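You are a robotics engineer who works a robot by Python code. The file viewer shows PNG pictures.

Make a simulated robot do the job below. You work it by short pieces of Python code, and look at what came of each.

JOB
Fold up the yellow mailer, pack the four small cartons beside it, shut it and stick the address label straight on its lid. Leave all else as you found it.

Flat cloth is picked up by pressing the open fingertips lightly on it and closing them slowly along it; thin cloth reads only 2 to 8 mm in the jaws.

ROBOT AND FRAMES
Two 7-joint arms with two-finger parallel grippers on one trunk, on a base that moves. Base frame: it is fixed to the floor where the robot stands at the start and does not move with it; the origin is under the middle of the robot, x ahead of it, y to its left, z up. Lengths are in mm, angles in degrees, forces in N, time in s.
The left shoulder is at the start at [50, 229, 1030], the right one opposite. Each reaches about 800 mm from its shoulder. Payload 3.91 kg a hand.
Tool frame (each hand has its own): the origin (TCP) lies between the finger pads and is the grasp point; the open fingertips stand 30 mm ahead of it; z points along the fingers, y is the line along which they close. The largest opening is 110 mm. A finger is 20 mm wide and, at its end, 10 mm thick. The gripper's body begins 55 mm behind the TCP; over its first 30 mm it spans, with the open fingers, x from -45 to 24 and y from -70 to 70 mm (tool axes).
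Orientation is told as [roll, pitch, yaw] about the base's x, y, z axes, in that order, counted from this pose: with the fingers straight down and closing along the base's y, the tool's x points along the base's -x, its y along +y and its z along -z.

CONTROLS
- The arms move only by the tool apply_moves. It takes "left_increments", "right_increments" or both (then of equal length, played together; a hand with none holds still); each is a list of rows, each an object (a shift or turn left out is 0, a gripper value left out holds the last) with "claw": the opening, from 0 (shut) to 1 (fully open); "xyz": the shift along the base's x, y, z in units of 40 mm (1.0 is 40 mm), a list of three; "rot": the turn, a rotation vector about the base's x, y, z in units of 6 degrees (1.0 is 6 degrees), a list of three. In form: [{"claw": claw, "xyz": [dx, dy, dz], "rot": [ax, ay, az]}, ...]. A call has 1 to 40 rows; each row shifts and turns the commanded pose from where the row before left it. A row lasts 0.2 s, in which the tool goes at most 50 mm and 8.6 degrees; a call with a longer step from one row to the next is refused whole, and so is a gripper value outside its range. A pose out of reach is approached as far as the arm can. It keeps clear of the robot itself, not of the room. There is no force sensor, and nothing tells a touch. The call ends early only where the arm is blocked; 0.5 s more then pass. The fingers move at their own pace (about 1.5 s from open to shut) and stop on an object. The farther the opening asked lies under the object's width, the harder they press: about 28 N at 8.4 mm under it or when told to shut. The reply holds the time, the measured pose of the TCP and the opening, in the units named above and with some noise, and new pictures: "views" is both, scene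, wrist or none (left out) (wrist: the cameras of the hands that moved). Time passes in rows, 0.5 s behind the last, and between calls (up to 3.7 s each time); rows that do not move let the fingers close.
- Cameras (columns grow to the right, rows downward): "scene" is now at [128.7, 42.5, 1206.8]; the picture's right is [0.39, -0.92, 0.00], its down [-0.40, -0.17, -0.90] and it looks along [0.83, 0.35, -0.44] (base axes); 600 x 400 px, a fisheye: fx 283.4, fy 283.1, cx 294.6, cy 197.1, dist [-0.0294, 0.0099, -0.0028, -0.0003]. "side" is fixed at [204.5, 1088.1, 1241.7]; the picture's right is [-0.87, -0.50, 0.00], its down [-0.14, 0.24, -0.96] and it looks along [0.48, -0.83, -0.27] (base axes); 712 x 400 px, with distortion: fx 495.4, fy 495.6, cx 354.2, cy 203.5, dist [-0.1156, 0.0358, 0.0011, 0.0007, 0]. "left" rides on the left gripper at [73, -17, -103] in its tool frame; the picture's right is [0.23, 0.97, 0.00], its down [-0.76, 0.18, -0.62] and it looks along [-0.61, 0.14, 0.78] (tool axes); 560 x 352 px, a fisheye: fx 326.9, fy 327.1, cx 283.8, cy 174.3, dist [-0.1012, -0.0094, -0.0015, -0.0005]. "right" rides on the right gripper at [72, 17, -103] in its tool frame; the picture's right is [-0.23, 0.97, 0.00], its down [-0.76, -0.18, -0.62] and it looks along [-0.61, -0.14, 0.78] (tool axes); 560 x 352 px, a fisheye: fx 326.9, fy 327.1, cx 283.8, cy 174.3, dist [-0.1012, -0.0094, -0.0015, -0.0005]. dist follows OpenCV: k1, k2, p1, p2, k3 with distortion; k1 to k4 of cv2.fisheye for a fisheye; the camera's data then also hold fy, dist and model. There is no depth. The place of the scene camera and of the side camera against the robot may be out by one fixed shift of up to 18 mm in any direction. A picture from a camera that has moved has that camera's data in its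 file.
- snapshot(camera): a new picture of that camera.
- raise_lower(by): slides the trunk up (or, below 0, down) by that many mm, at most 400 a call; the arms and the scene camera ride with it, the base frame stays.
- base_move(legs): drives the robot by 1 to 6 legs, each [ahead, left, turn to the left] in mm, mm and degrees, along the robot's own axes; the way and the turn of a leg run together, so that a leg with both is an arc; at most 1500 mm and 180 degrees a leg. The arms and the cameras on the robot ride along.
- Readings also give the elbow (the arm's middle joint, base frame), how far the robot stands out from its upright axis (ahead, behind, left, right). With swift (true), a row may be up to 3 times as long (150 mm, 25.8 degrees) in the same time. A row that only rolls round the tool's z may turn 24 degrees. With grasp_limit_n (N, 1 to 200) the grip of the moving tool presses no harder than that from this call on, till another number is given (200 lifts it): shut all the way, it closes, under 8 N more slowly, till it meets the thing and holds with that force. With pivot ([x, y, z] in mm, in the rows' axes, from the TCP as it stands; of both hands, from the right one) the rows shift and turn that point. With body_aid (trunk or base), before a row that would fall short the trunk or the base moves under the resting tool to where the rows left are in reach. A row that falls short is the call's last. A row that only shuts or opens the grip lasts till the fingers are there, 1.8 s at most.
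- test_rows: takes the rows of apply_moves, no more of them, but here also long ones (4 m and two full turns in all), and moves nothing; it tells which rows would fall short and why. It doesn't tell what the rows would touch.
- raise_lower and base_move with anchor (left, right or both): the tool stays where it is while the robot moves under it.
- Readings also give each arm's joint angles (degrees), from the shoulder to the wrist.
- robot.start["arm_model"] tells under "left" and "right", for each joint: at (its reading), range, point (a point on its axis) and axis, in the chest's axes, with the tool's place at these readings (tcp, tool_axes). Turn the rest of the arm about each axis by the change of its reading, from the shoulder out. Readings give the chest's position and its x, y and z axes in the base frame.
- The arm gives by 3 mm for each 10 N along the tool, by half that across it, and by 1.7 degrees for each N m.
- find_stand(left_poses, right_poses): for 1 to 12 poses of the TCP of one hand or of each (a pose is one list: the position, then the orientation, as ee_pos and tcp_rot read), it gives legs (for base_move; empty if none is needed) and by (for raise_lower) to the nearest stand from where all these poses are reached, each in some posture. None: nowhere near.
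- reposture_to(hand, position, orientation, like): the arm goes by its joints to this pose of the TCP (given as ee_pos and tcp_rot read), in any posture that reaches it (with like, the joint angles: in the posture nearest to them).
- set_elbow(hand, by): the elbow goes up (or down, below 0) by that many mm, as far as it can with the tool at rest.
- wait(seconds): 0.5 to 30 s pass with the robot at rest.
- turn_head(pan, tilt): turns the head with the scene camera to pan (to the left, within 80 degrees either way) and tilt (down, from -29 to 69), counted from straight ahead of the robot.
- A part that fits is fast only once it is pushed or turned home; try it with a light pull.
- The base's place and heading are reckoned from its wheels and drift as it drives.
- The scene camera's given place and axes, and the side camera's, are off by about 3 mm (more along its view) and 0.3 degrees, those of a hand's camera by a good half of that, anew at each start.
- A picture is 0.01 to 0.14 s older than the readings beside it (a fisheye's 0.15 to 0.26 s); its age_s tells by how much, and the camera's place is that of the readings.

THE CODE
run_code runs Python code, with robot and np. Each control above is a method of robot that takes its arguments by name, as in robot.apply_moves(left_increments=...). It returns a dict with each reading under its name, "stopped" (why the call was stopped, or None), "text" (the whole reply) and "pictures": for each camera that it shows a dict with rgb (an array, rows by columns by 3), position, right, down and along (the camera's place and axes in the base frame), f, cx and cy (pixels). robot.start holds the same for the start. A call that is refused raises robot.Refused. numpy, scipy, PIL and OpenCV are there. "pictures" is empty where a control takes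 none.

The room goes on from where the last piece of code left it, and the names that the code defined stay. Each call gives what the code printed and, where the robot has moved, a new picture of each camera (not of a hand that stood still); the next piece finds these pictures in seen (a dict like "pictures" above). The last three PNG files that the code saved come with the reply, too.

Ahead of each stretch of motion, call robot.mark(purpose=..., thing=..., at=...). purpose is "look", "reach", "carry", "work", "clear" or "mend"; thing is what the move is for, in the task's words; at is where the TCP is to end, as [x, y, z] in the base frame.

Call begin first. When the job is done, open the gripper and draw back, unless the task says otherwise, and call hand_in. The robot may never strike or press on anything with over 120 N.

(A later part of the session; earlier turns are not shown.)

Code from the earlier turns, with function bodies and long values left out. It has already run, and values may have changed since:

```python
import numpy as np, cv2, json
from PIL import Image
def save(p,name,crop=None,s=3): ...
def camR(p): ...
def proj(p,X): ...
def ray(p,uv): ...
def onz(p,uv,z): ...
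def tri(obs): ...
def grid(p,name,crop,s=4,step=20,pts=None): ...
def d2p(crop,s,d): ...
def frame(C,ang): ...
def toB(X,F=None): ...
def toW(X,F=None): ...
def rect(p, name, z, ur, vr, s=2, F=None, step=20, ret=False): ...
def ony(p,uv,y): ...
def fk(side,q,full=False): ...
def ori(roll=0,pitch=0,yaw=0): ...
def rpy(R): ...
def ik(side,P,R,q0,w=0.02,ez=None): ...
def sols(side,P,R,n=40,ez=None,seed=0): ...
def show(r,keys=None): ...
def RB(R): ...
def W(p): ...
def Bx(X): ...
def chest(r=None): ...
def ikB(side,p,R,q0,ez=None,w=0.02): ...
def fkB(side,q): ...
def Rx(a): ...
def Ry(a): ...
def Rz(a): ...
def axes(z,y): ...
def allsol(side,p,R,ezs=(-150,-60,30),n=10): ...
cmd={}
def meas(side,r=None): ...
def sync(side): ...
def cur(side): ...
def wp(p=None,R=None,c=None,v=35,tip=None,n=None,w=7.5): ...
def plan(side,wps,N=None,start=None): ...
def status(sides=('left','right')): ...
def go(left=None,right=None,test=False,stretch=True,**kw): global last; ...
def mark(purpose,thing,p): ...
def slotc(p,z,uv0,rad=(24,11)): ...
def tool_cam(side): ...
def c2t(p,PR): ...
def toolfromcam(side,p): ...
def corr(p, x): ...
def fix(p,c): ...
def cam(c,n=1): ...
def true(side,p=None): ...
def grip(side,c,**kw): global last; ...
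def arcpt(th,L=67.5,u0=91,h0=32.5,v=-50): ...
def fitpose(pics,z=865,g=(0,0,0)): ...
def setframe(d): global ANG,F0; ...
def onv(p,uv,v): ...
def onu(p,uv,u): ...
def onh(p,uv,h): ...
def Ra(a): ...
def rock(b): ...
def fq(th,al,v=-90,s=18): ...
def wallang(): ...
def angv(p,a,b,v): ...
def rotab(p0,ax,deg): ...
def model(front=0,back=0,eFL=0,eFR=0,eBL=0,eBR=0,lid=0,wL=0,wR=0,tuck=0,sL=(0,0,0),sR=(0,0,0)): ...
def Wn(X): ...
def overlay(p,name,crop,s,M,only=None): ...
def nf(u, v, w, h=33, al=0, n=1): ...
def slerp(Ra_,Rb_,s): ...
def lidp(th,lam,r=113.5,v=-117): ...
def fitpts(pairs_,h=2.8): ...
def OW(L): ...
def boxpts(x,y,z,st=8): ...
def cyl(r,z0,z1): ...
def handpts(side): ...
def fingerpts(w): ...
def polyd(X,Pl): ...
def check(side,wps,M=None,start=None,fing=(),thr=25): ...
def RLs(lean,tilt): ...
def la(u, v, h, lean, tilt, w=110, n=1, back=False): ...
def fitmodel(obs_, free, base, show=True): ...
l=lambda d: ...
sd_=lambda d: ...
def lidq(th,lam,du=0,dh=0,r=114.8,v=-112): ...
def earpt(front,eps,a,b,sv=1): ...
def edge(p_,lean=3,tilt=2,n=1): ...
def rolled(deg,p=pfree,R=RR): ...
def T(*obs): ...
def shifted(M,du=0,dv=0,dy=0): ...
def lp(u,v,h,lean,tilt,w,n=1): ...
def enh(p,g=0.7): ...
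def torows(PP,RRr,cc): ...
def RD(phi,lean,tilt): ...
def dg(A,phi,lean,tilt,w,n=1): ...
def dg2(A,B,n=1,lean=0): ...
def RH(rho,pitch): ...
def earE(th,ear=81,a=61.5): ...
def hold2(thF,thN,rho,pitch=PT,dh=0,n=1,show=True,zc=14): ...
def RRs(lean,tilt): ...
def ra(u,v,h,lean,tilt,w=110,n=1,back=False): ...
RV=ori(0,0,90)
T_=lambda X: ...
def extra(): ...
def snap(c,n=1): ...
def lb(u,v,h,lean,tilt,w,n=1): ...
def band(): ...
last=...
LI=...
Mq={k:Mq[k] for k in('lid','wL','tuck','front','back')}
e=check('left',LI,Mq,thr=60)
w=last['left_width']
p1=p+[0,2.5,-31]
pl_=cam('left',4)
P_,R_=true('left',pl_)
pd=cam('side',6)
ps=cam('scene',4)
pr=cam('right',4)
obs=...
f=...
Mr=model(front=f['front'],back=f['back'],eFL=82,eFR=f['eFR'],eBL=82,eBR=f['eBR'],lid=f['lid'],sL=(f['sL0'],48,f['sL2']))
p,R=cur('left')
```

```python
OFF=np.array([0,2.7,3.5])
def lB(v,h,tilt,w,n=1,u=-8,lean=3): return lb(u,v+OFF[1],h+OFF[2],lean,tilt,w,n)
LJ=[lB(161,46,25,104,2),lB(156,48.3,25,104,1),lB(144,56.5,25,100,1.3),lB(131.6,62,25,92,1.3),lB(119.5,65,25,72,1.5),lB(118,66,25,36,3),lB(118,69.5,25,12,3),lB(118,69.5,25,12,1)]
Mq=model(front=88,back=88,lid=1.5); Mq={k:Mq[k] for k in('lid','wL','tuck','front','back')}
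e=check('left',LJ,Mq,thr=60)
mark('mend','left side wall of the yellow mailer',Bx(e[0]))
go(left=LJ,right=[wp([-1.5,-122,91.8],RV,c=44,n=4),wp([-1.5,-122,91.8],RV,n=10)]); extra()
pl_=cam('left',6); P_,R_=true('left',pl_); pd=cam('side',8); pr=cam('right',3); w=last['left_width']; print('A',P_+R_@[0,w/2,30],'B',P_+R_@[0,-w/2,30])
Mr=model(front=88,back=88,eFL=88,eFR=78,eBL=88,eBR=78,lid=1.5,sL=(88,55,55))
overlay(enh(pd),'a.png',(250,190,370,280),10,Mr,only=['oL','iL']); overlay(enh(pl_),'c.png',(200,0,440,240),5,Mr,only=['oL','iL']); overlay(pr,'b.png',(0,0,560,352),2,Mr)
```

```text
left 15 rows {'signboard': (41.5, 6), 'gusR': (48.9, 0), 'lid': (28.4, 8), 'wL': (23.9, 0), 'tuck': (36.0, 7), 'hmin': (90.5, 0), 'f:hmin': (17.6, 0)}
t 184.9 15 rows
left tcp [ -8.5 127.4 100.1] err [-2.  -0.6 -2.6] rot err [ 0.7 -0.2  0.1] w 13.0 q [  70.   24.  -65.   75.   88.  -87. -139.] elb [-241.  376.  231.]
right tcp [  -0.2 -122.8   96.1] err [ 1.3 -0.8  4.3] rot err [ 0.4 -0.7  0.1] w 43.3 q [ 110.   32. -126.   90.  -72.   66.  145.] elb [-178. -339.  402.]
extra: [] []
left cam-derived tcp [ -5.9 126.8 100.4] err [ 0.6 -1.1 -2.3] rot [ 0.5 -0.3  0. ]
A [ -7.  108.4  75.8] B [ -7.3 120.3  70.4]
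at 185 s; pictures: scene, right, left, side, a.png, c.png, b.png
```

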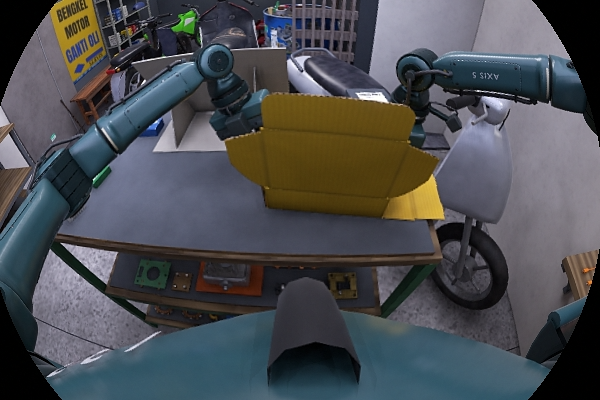

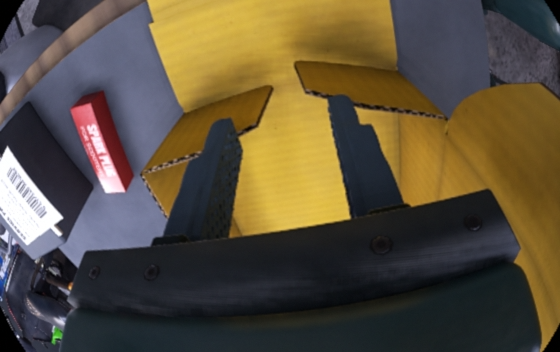

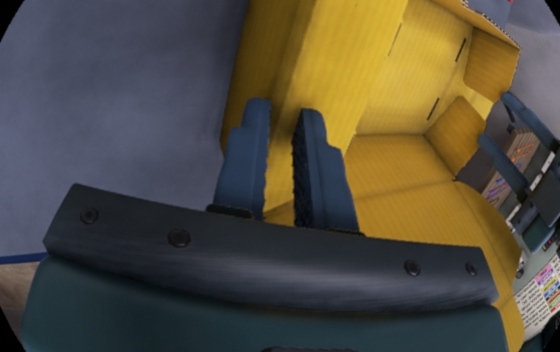

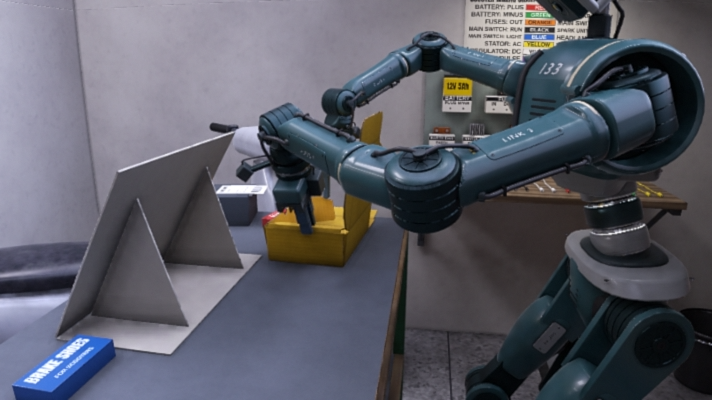

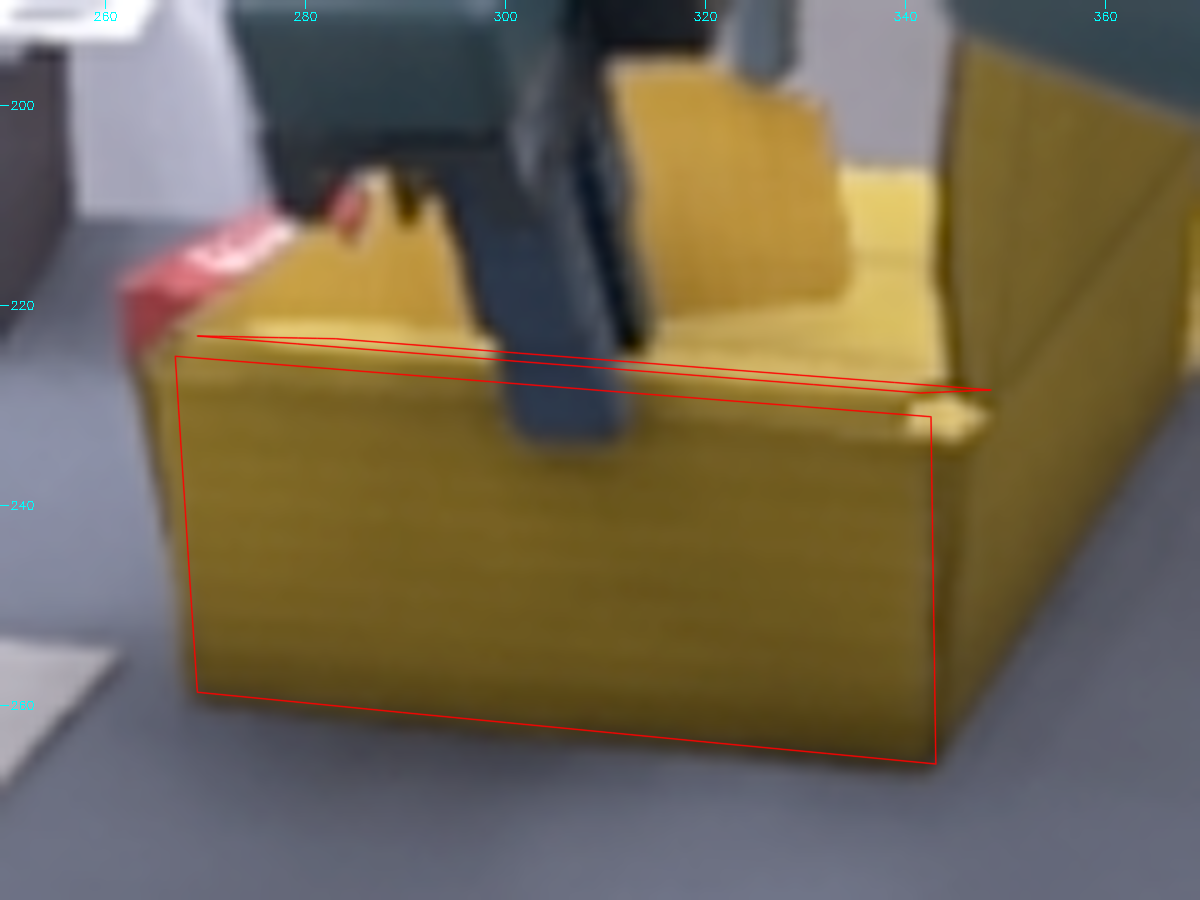

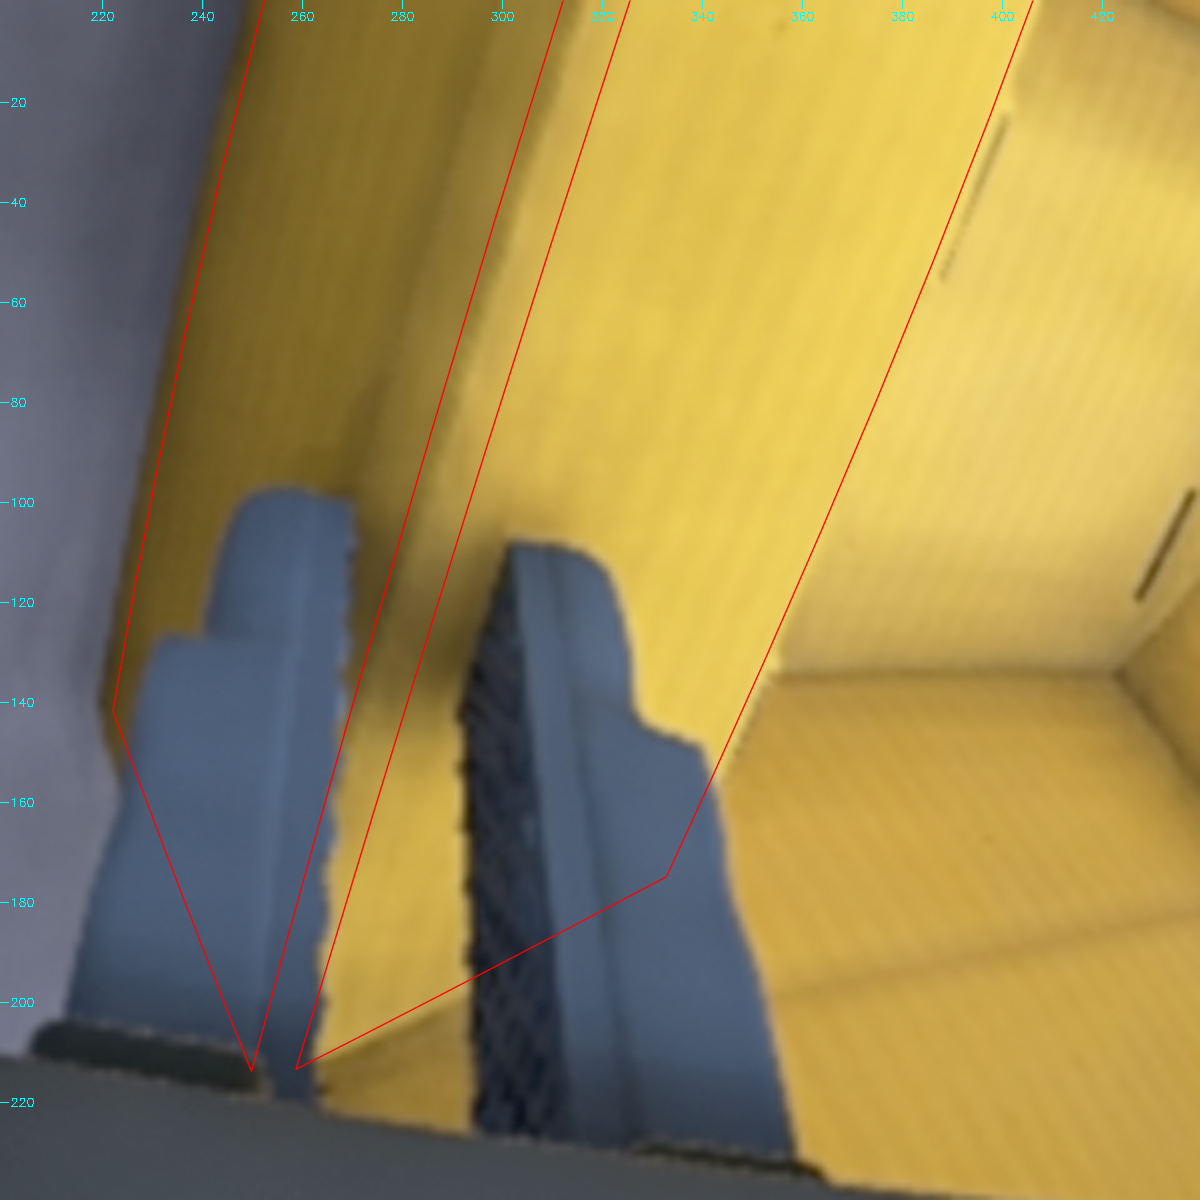

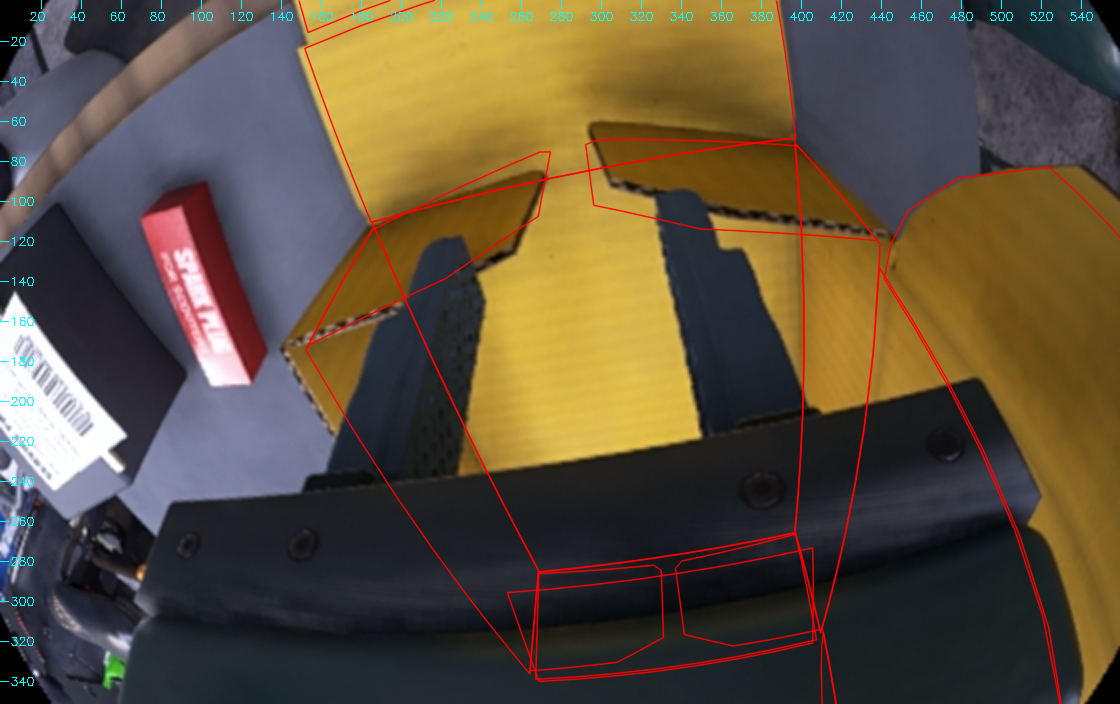

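```python
mark('work','left side wall of the yellow mailer',[-7,124,92])
go(left=[lB(115.5,69,25,8.5,3),lB(114.7,68,25,8.5,2),lB(114.7,59,25,8.5,4)],right=[wp([-1.5,-122,87],RV,c=39,n=3),wp([-1.5,-122,87],RV,n=6)]); extra()
pl_=cam('left',6); P_,R_=true('left',pl_); pd=cam('side',8); pr=cam('right',3); w=last['left_width']; print('A',P_+R_@[0,w/2,30],'B',P_+R_@[0,-w/2,30])
Mr=model(front=88,back=88,eFL=88,eFR=85,eBL=88,eBR=73,lid=1.5,sL=(89,85,65))
overlay(enh(pd),'a.png',(250,190,370,280),10,Mr,only=['oL','iL']); overlay(enh(pl_),'c.png',(200,0,440,240),5,Mr,only=['oL','iL']); overlay(pr,'b.png',(0,0,560,352),2,Mr)
```

```text
t 186.9 9 rows
left tcp [ -6.9 124.4 100. ] err [-0.5 -1.8  8.6] rot err [-0.2 -0.3 -0.3] w 9.6 q [  70.   23.  -65.   74.   88.  -86. -140.] elb [-244.  375.  226.]
right tcp [  -0.8 -122.9   95.7] err [ 0.7 -0.9  8.7] rot err [ 0.3 -0.6  0.4] w 38.3 q [ 110.   32. -126.   89.  -72.   66.  144.] elb [-176. -339.  399.]
extra: [] []
left cam-derived tcp [ -5.3 122.5  98.6] err [ 1.1 -3.8  7.1] rot [-0.3 -0.5 -0.2]
A [ -6.5 105.3  73.5] B [ -6.7 114.   69.4]
at 187 s; pictures: scene, right, left, side, a.png, c.png, b.png
```

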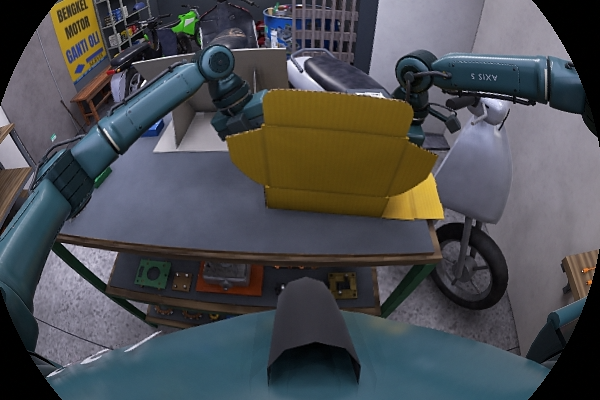

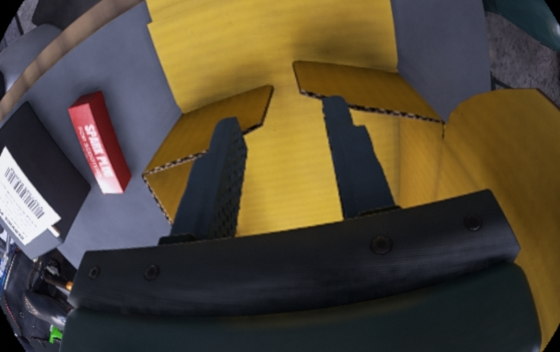

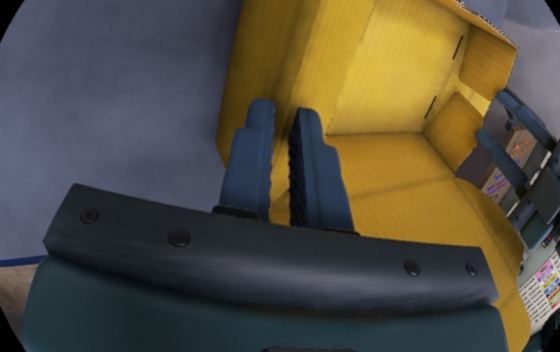

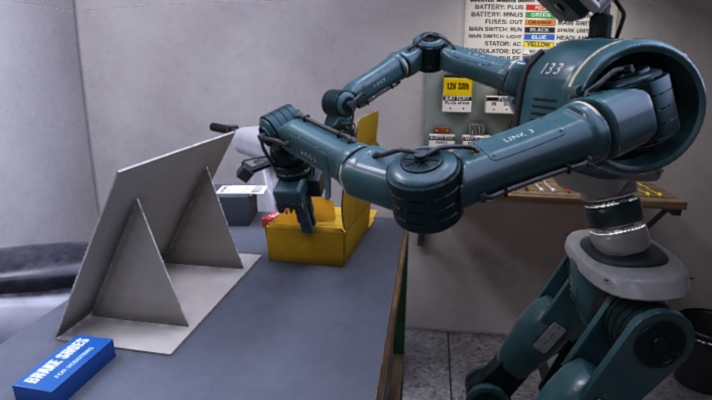

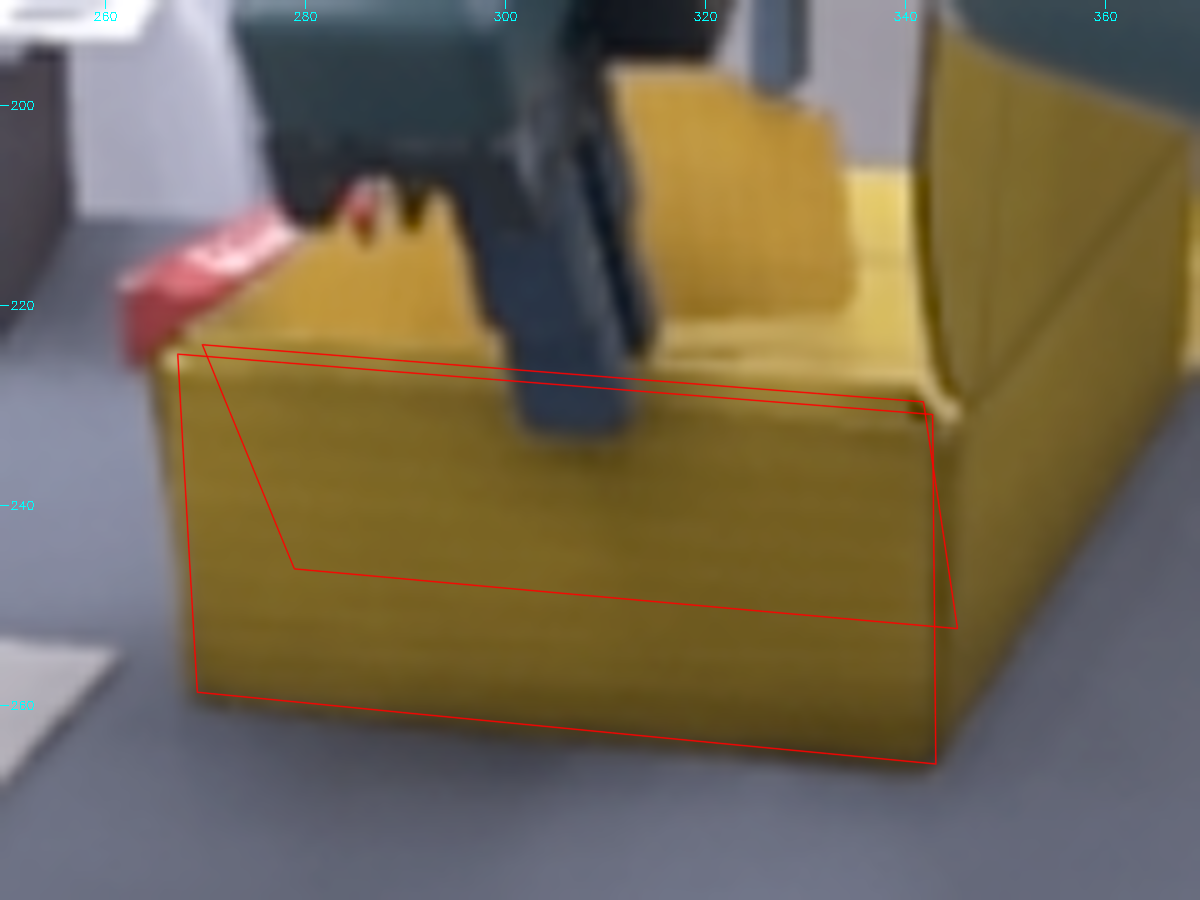

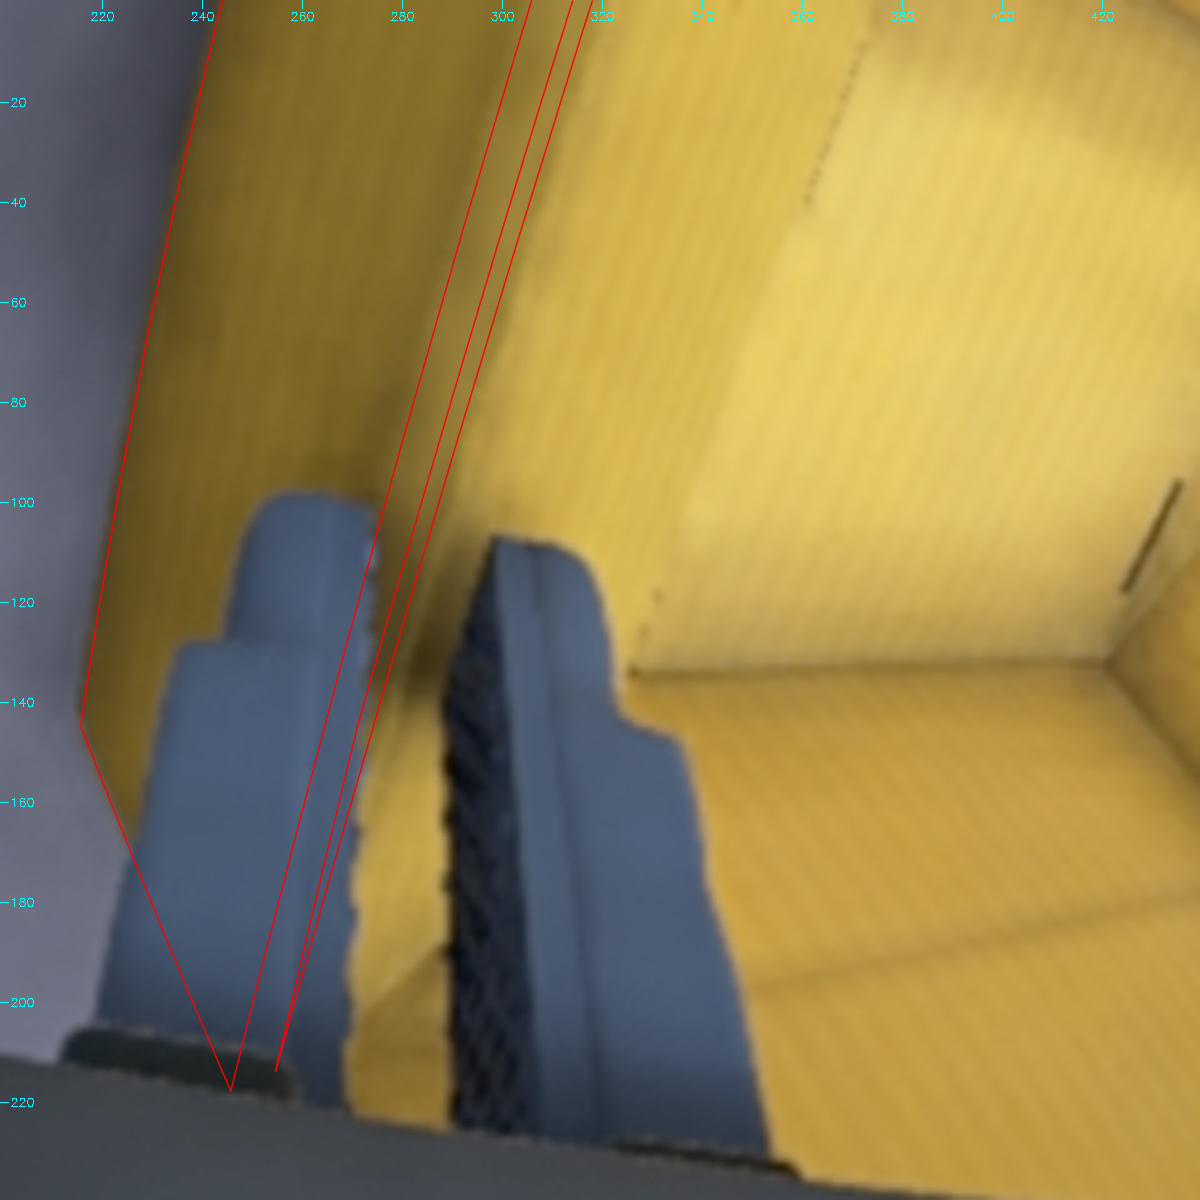

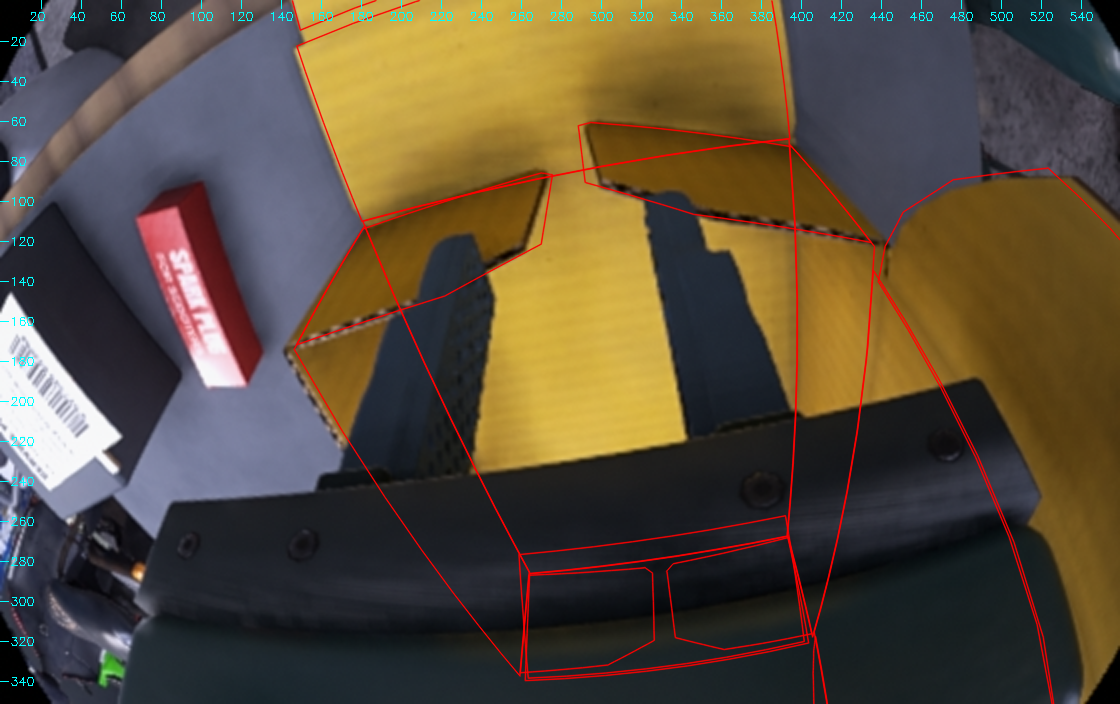

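```python
def lA(v,h,tilt,w,n=1,u=-7.5,lean=3): return lp(u,v+1.5,h+2.5,lean,tilt,w,n)
mark('work','left side wall of the yellow mailer',[-7,124,90])
go(left=[lA(105.3,73.5,25,8.5,2),lA(105.3,73.3,25,14,2),lA(105.3,71,25,14,2),lA(105.5,66.5,25,10.5,3)],right=[wp([-1.5,-122,87],RV,c=31,n=3),wp([-1.5,-122,87],RV,n=6)]); extra()
pl_=cam('left',6); P_,R_=true('left',pl_); pd=cam('side',8); pr=cam('right',3); w=last['left_width']; print('A',P_+R_@[0,w/2,30],'B',P_+R_@[0,-w/2,30])
overlay(enh(pd),'a.png',(250,190,370,280),10,Mr,only=['oL']); grid(enh(pl_),'c.png',(200,0,440,240),5); overlay(pr,'b.png',(0,0,560,352),2,Mr)
```

```text
t 189.1 9 rows
left tcp [ -7.6 123.5  99.8] err [-1.4 -1.   5.9] rot err [ 0.1 -0.1  0.2] w 10.8 q [  71.   23.  -66.   74.   90.  -86. -140.] elb [-239.  376.  227.]
right tcp [  -1.3 -124.    92.2] err [ 0.2 -2.   5.2] rot err [ 0.3 -0.5  0.5] w 30.7 q [ 110.   32. -126.   89.  -72.   66.  144.] elb [-174. -339.  397.]
extra: [] []
left cam-derived tcp [ -6.3 122.3  99.6] err [-0.1 -2.1  5.6] rot [ 0.1 -0.1 -0. ]
A [ -7.6 104.8  74.6] B [ -7.8 114.6  70.1]
at 189 s; pictures: scene, right, side, a.png, c.png, b.png
```

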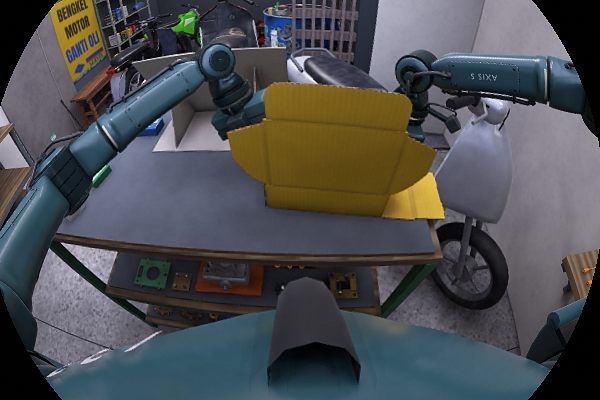

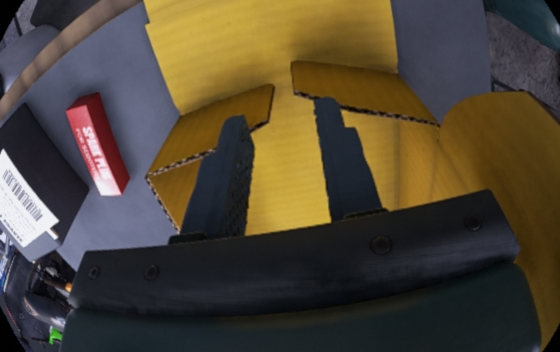

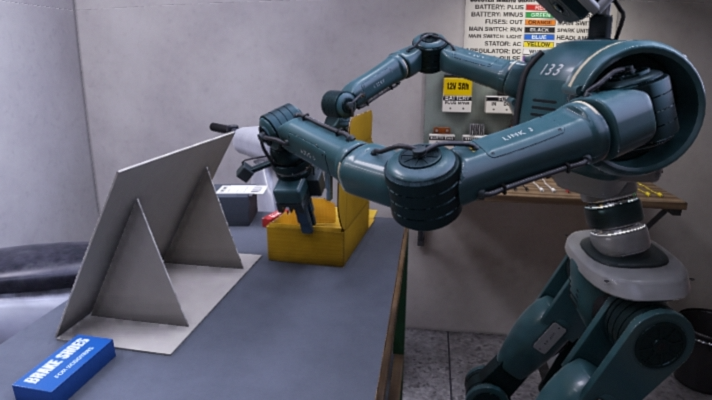

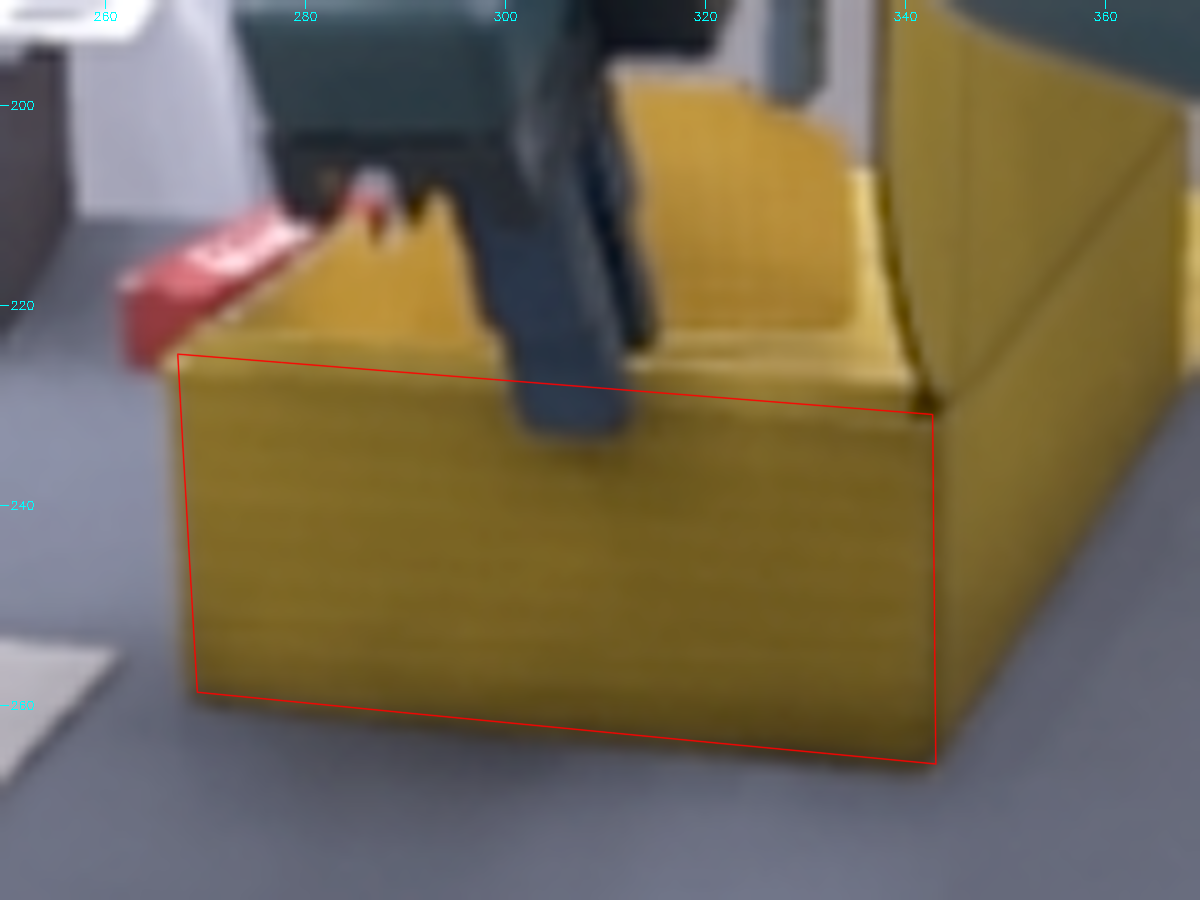

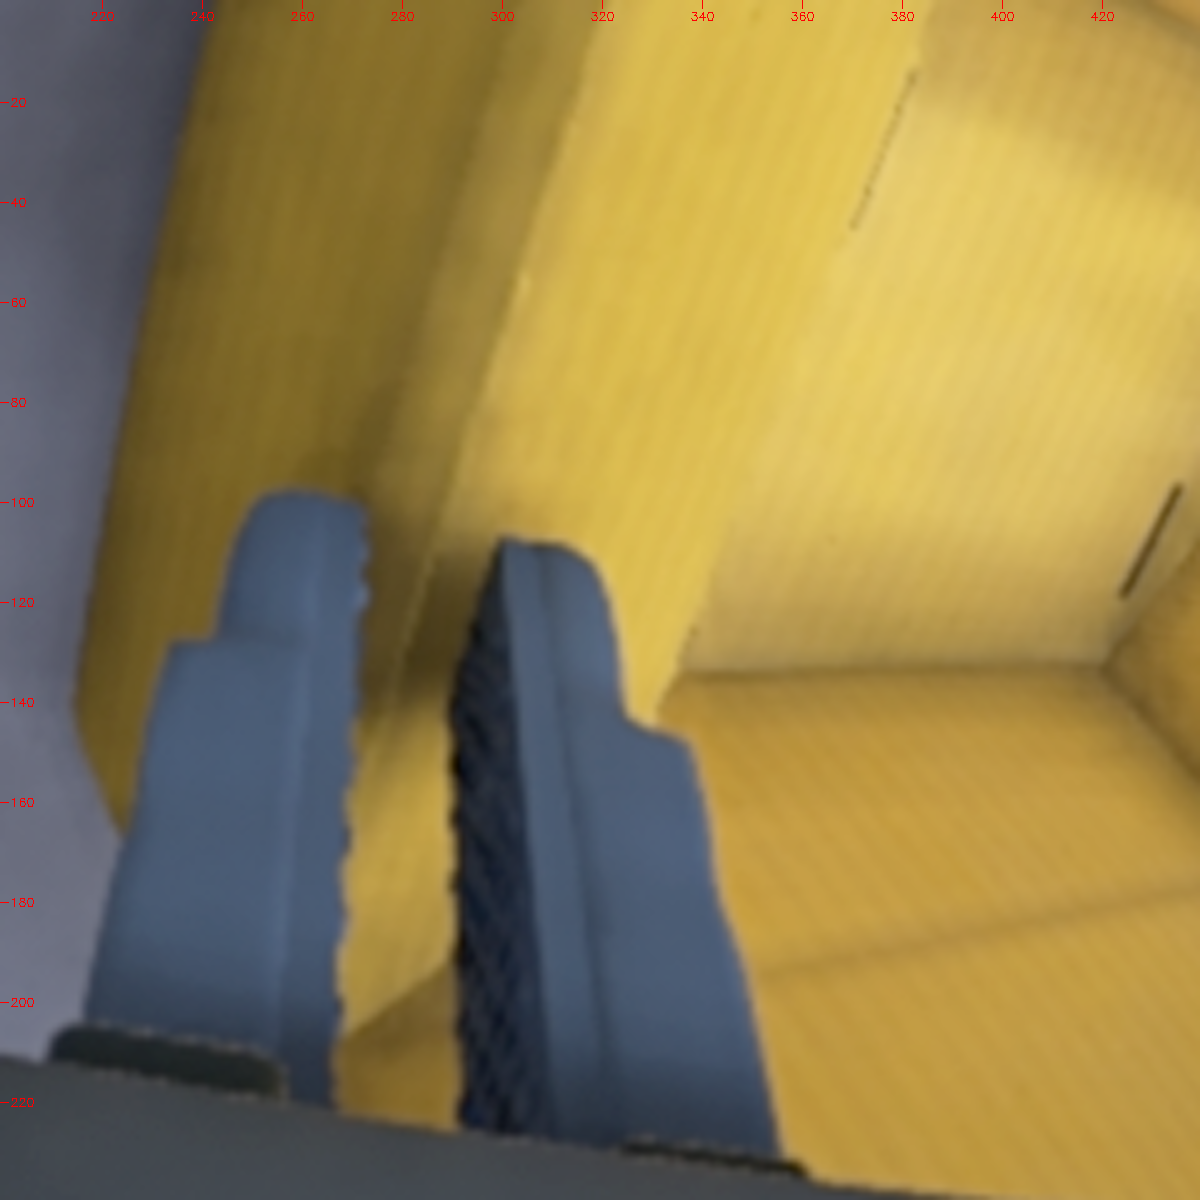

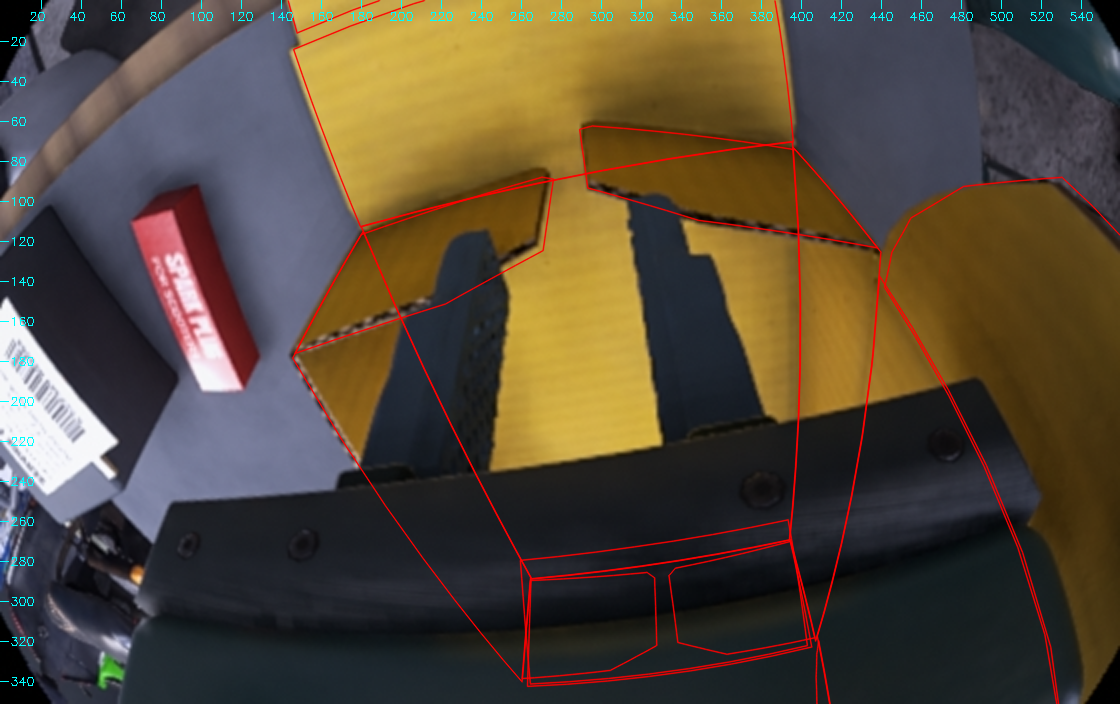

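```python
import inspect
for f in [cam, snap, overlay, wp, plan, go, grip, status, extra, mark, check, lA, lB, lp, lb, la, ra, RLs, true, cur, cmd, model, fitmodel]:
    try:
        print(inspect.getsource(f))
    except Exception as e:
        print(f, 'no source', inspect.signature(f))
status()
```

```text
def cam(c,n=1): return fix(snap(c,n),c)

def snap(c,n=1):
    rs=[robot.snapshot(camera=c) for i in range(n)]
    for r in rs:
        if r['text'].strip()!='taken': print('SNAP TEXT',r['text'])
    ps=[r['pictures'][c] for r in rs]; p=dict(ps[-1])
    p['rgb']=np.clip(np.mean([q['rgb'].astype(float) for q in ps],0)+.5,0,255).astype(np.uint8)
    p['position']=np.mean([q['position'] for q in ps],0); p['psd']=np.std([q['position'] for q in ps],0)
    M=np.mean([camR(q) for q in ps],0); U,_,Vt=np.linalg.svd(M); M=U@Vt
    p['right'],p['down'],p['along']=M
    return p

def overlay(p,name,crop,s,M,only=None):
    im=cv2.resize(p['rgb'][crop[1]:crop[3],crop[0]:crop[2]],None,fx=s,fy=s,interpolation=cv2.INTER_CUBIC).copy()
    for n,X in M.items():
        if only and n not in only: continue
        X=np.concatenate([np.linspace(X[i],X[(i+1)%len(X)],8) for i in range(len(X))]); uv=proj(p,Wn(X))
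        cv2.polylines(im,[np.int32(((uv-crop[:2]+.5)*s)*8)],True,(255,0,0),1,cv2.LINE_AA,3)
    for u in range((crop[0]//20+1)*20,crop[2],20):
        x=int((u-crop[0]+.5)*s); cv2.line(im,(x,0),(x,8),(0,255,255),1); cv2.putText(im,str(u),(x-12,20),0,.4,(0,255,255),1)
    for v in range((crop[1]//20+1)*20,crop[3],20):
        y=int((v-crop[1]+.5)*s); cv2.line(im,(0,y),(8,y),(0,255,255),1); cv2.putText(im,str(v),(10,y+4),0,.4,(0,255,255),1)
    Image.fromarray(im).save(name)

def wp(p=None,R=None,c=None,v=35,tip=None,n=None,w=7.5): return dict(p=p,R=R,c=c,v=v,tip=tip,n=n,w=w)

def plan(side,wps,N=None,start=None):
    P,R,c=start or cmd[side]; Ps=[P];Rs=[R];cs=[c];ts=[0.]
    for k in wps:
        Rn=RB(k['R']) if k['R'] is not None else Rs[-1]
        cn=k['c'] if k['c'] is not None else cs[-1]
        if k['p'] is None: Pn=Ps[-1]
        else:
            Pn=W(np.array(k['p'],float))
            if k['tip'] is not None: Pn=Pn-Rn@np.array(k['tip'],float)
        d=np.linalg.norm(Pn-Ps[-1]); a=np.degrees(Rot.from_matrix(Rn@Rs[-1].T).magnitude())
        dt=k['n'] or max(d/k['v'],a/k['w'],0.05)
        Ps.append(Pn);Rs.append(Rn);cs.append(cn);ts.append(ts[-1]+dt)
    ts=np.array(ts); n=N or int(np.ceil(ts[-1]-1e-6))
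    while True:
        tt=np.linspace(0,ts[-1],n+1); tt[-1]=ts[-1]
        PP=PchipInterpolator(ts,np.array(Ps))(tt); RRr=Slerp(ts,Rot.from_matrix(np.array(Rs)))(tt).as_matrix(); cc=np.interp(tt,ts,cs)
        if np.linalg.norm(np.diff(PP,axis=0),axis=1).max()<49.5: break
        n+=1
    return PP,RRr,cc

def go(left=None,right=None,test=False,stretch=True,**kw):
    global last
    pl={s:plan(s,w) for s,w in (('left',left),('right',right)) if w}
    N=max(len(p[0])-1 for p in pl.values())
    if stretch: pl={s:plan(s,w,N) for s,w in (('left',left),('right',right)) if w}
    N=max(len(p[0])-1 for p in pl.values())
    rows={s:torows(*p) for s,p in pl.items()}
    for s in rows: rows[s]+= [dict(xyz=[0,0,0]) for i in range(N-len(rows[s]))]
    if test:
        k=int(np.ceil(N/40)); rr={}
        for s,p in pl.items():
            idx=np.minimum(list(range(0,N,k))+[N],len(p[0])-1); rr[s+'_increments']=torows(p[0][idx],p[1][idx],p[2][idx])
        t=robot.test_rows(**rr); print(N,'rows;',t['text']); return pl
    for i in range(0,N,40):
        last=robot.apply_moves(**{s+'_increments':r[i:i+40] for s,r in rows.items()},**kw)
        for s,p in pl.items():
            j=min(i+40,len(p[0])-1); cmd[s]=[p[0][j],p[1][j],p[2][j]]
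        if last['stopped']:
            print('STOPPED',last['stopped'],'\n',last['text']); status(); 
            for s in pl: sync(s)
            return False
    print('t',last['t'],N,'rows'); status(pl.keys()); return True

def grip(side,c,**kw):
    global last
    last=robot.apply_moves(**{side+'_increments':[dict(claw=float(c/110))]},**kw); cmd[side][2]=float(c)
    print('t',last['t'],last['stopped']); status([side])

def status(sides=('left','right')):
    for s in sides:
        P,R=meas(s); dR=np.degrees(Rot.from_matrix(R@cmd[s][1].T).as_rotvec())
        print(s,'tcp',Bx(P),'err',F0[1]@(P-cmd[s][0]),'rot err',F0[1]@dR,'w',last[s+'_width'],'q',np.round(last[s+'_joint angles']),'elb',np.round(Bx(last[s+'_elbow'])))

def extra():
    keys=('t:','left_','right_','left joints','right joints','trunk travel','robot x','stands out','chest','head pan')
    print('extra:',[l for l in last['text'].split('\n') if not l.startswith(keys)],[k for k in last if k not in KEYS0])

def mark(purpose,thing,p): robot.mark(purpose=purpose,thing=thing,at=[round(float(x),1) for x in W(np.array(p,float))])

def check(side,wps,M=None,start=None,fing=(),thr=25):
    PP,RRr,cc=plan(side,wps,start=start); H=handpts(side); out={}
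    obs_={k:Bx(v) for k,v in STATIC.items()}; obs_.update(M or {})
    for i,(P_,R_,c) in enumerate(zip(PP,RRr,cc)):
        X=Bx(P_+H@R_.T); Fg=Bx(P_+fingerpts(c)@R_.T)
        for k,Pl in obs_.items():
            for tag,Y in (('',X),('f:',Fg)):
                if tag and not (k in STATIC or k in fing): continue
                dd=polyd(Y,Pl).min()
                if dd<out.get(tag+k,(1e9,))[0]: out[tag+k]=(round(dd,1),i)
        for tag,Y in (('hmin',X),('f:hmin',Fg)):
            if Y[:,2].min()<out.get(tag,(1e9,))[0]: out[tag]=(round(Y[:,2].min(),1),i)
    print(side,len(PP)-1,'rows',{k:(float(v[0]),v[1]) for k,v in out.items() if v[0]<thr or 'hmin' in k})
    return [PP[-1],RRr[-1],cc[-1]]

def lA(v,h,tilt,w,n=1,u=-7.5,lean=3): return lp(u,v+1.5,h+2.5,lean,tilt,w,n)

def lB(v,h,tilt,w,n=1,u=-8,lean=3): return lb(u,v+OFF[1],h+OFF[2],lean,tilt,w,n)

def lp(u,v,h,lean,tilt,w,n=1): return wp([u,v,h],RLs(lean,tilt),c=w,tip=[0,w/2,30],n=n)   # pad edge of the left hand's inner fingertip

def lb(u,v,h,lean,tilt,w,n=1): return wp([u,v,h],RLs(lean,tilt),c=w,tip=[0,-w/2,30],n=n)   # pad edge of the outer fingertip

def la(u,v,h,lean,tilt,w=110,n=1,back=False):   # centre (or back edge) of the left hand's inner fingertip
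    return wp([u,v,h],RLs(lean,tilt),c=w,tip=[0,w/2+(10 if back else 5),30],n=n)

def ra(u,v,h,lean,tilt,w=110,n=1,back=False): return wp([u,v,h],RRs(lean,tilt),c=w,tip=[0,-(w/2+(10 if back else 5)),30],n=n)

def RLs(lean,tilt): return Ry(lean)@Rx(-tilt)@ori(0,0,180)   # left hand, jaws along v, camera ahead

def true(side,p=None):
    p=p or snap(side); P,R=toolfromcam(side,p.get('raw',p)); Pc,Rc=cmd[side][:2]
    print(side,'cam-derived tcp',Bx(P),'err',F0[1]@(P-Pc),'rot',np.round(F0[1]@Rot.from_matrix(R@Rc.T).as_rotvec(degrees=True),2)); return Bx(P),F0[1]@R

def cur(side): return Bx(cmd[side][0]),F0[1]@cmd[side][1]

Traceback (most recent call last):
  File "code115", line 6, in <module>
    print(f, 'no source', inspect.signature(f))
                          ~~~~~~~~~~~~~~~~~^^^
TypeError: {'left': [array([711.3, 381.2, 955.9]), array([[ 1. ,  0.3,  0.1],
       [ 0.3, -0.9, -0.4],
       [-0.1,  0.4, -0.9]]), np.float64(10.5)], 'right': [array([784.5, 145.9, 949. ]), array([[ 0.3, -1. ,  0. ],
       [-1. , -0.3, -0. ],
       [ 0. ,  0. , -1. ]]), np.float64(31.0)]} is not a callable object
at 189 s; pictures: none, as the robot has not moved
```

```python
status()
pl=cam('left',4); pr=cam('right',4); ps=cam('scene',4); pd=cam('side',4)
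def up(p,s,crop=None):
    im=p['rgb'] if crop is None else p['rgb'][crop[1]:crop[3],crop[0]:crop[2]]
    return cv2.resize(im,None,fx=s,fy=s,interpolation=cv2.INTER_CUBIC)
Image.fromarray(up(pl,2.5)).save('l.png'); Image.fromarray(up(pr,2.5)).save('r.png'); Image.fromarray(up(ps,2.5)).save('s.png')
```

```text
left tcp [ -7.6 123.5  99.8] err [-1.4 -1.   5.9] rot err [ 0.1 -0.1  0.2] w 10.8 q [  71.   23.  -66.   74.   90.  -86. -140.] elb [-239.  376.  227.]
right tcp [  -1.3 -124.    92.2] err [ 0.2 -2.   5.2] rot err [ 0.3 -0.5  0.5] w 30.7 q [ 110.   32. -126.   89.  -72.   66.  144.] elb [-174. -339.  397.]
at 189 s; pictures: l.png, r.png, s.png
```

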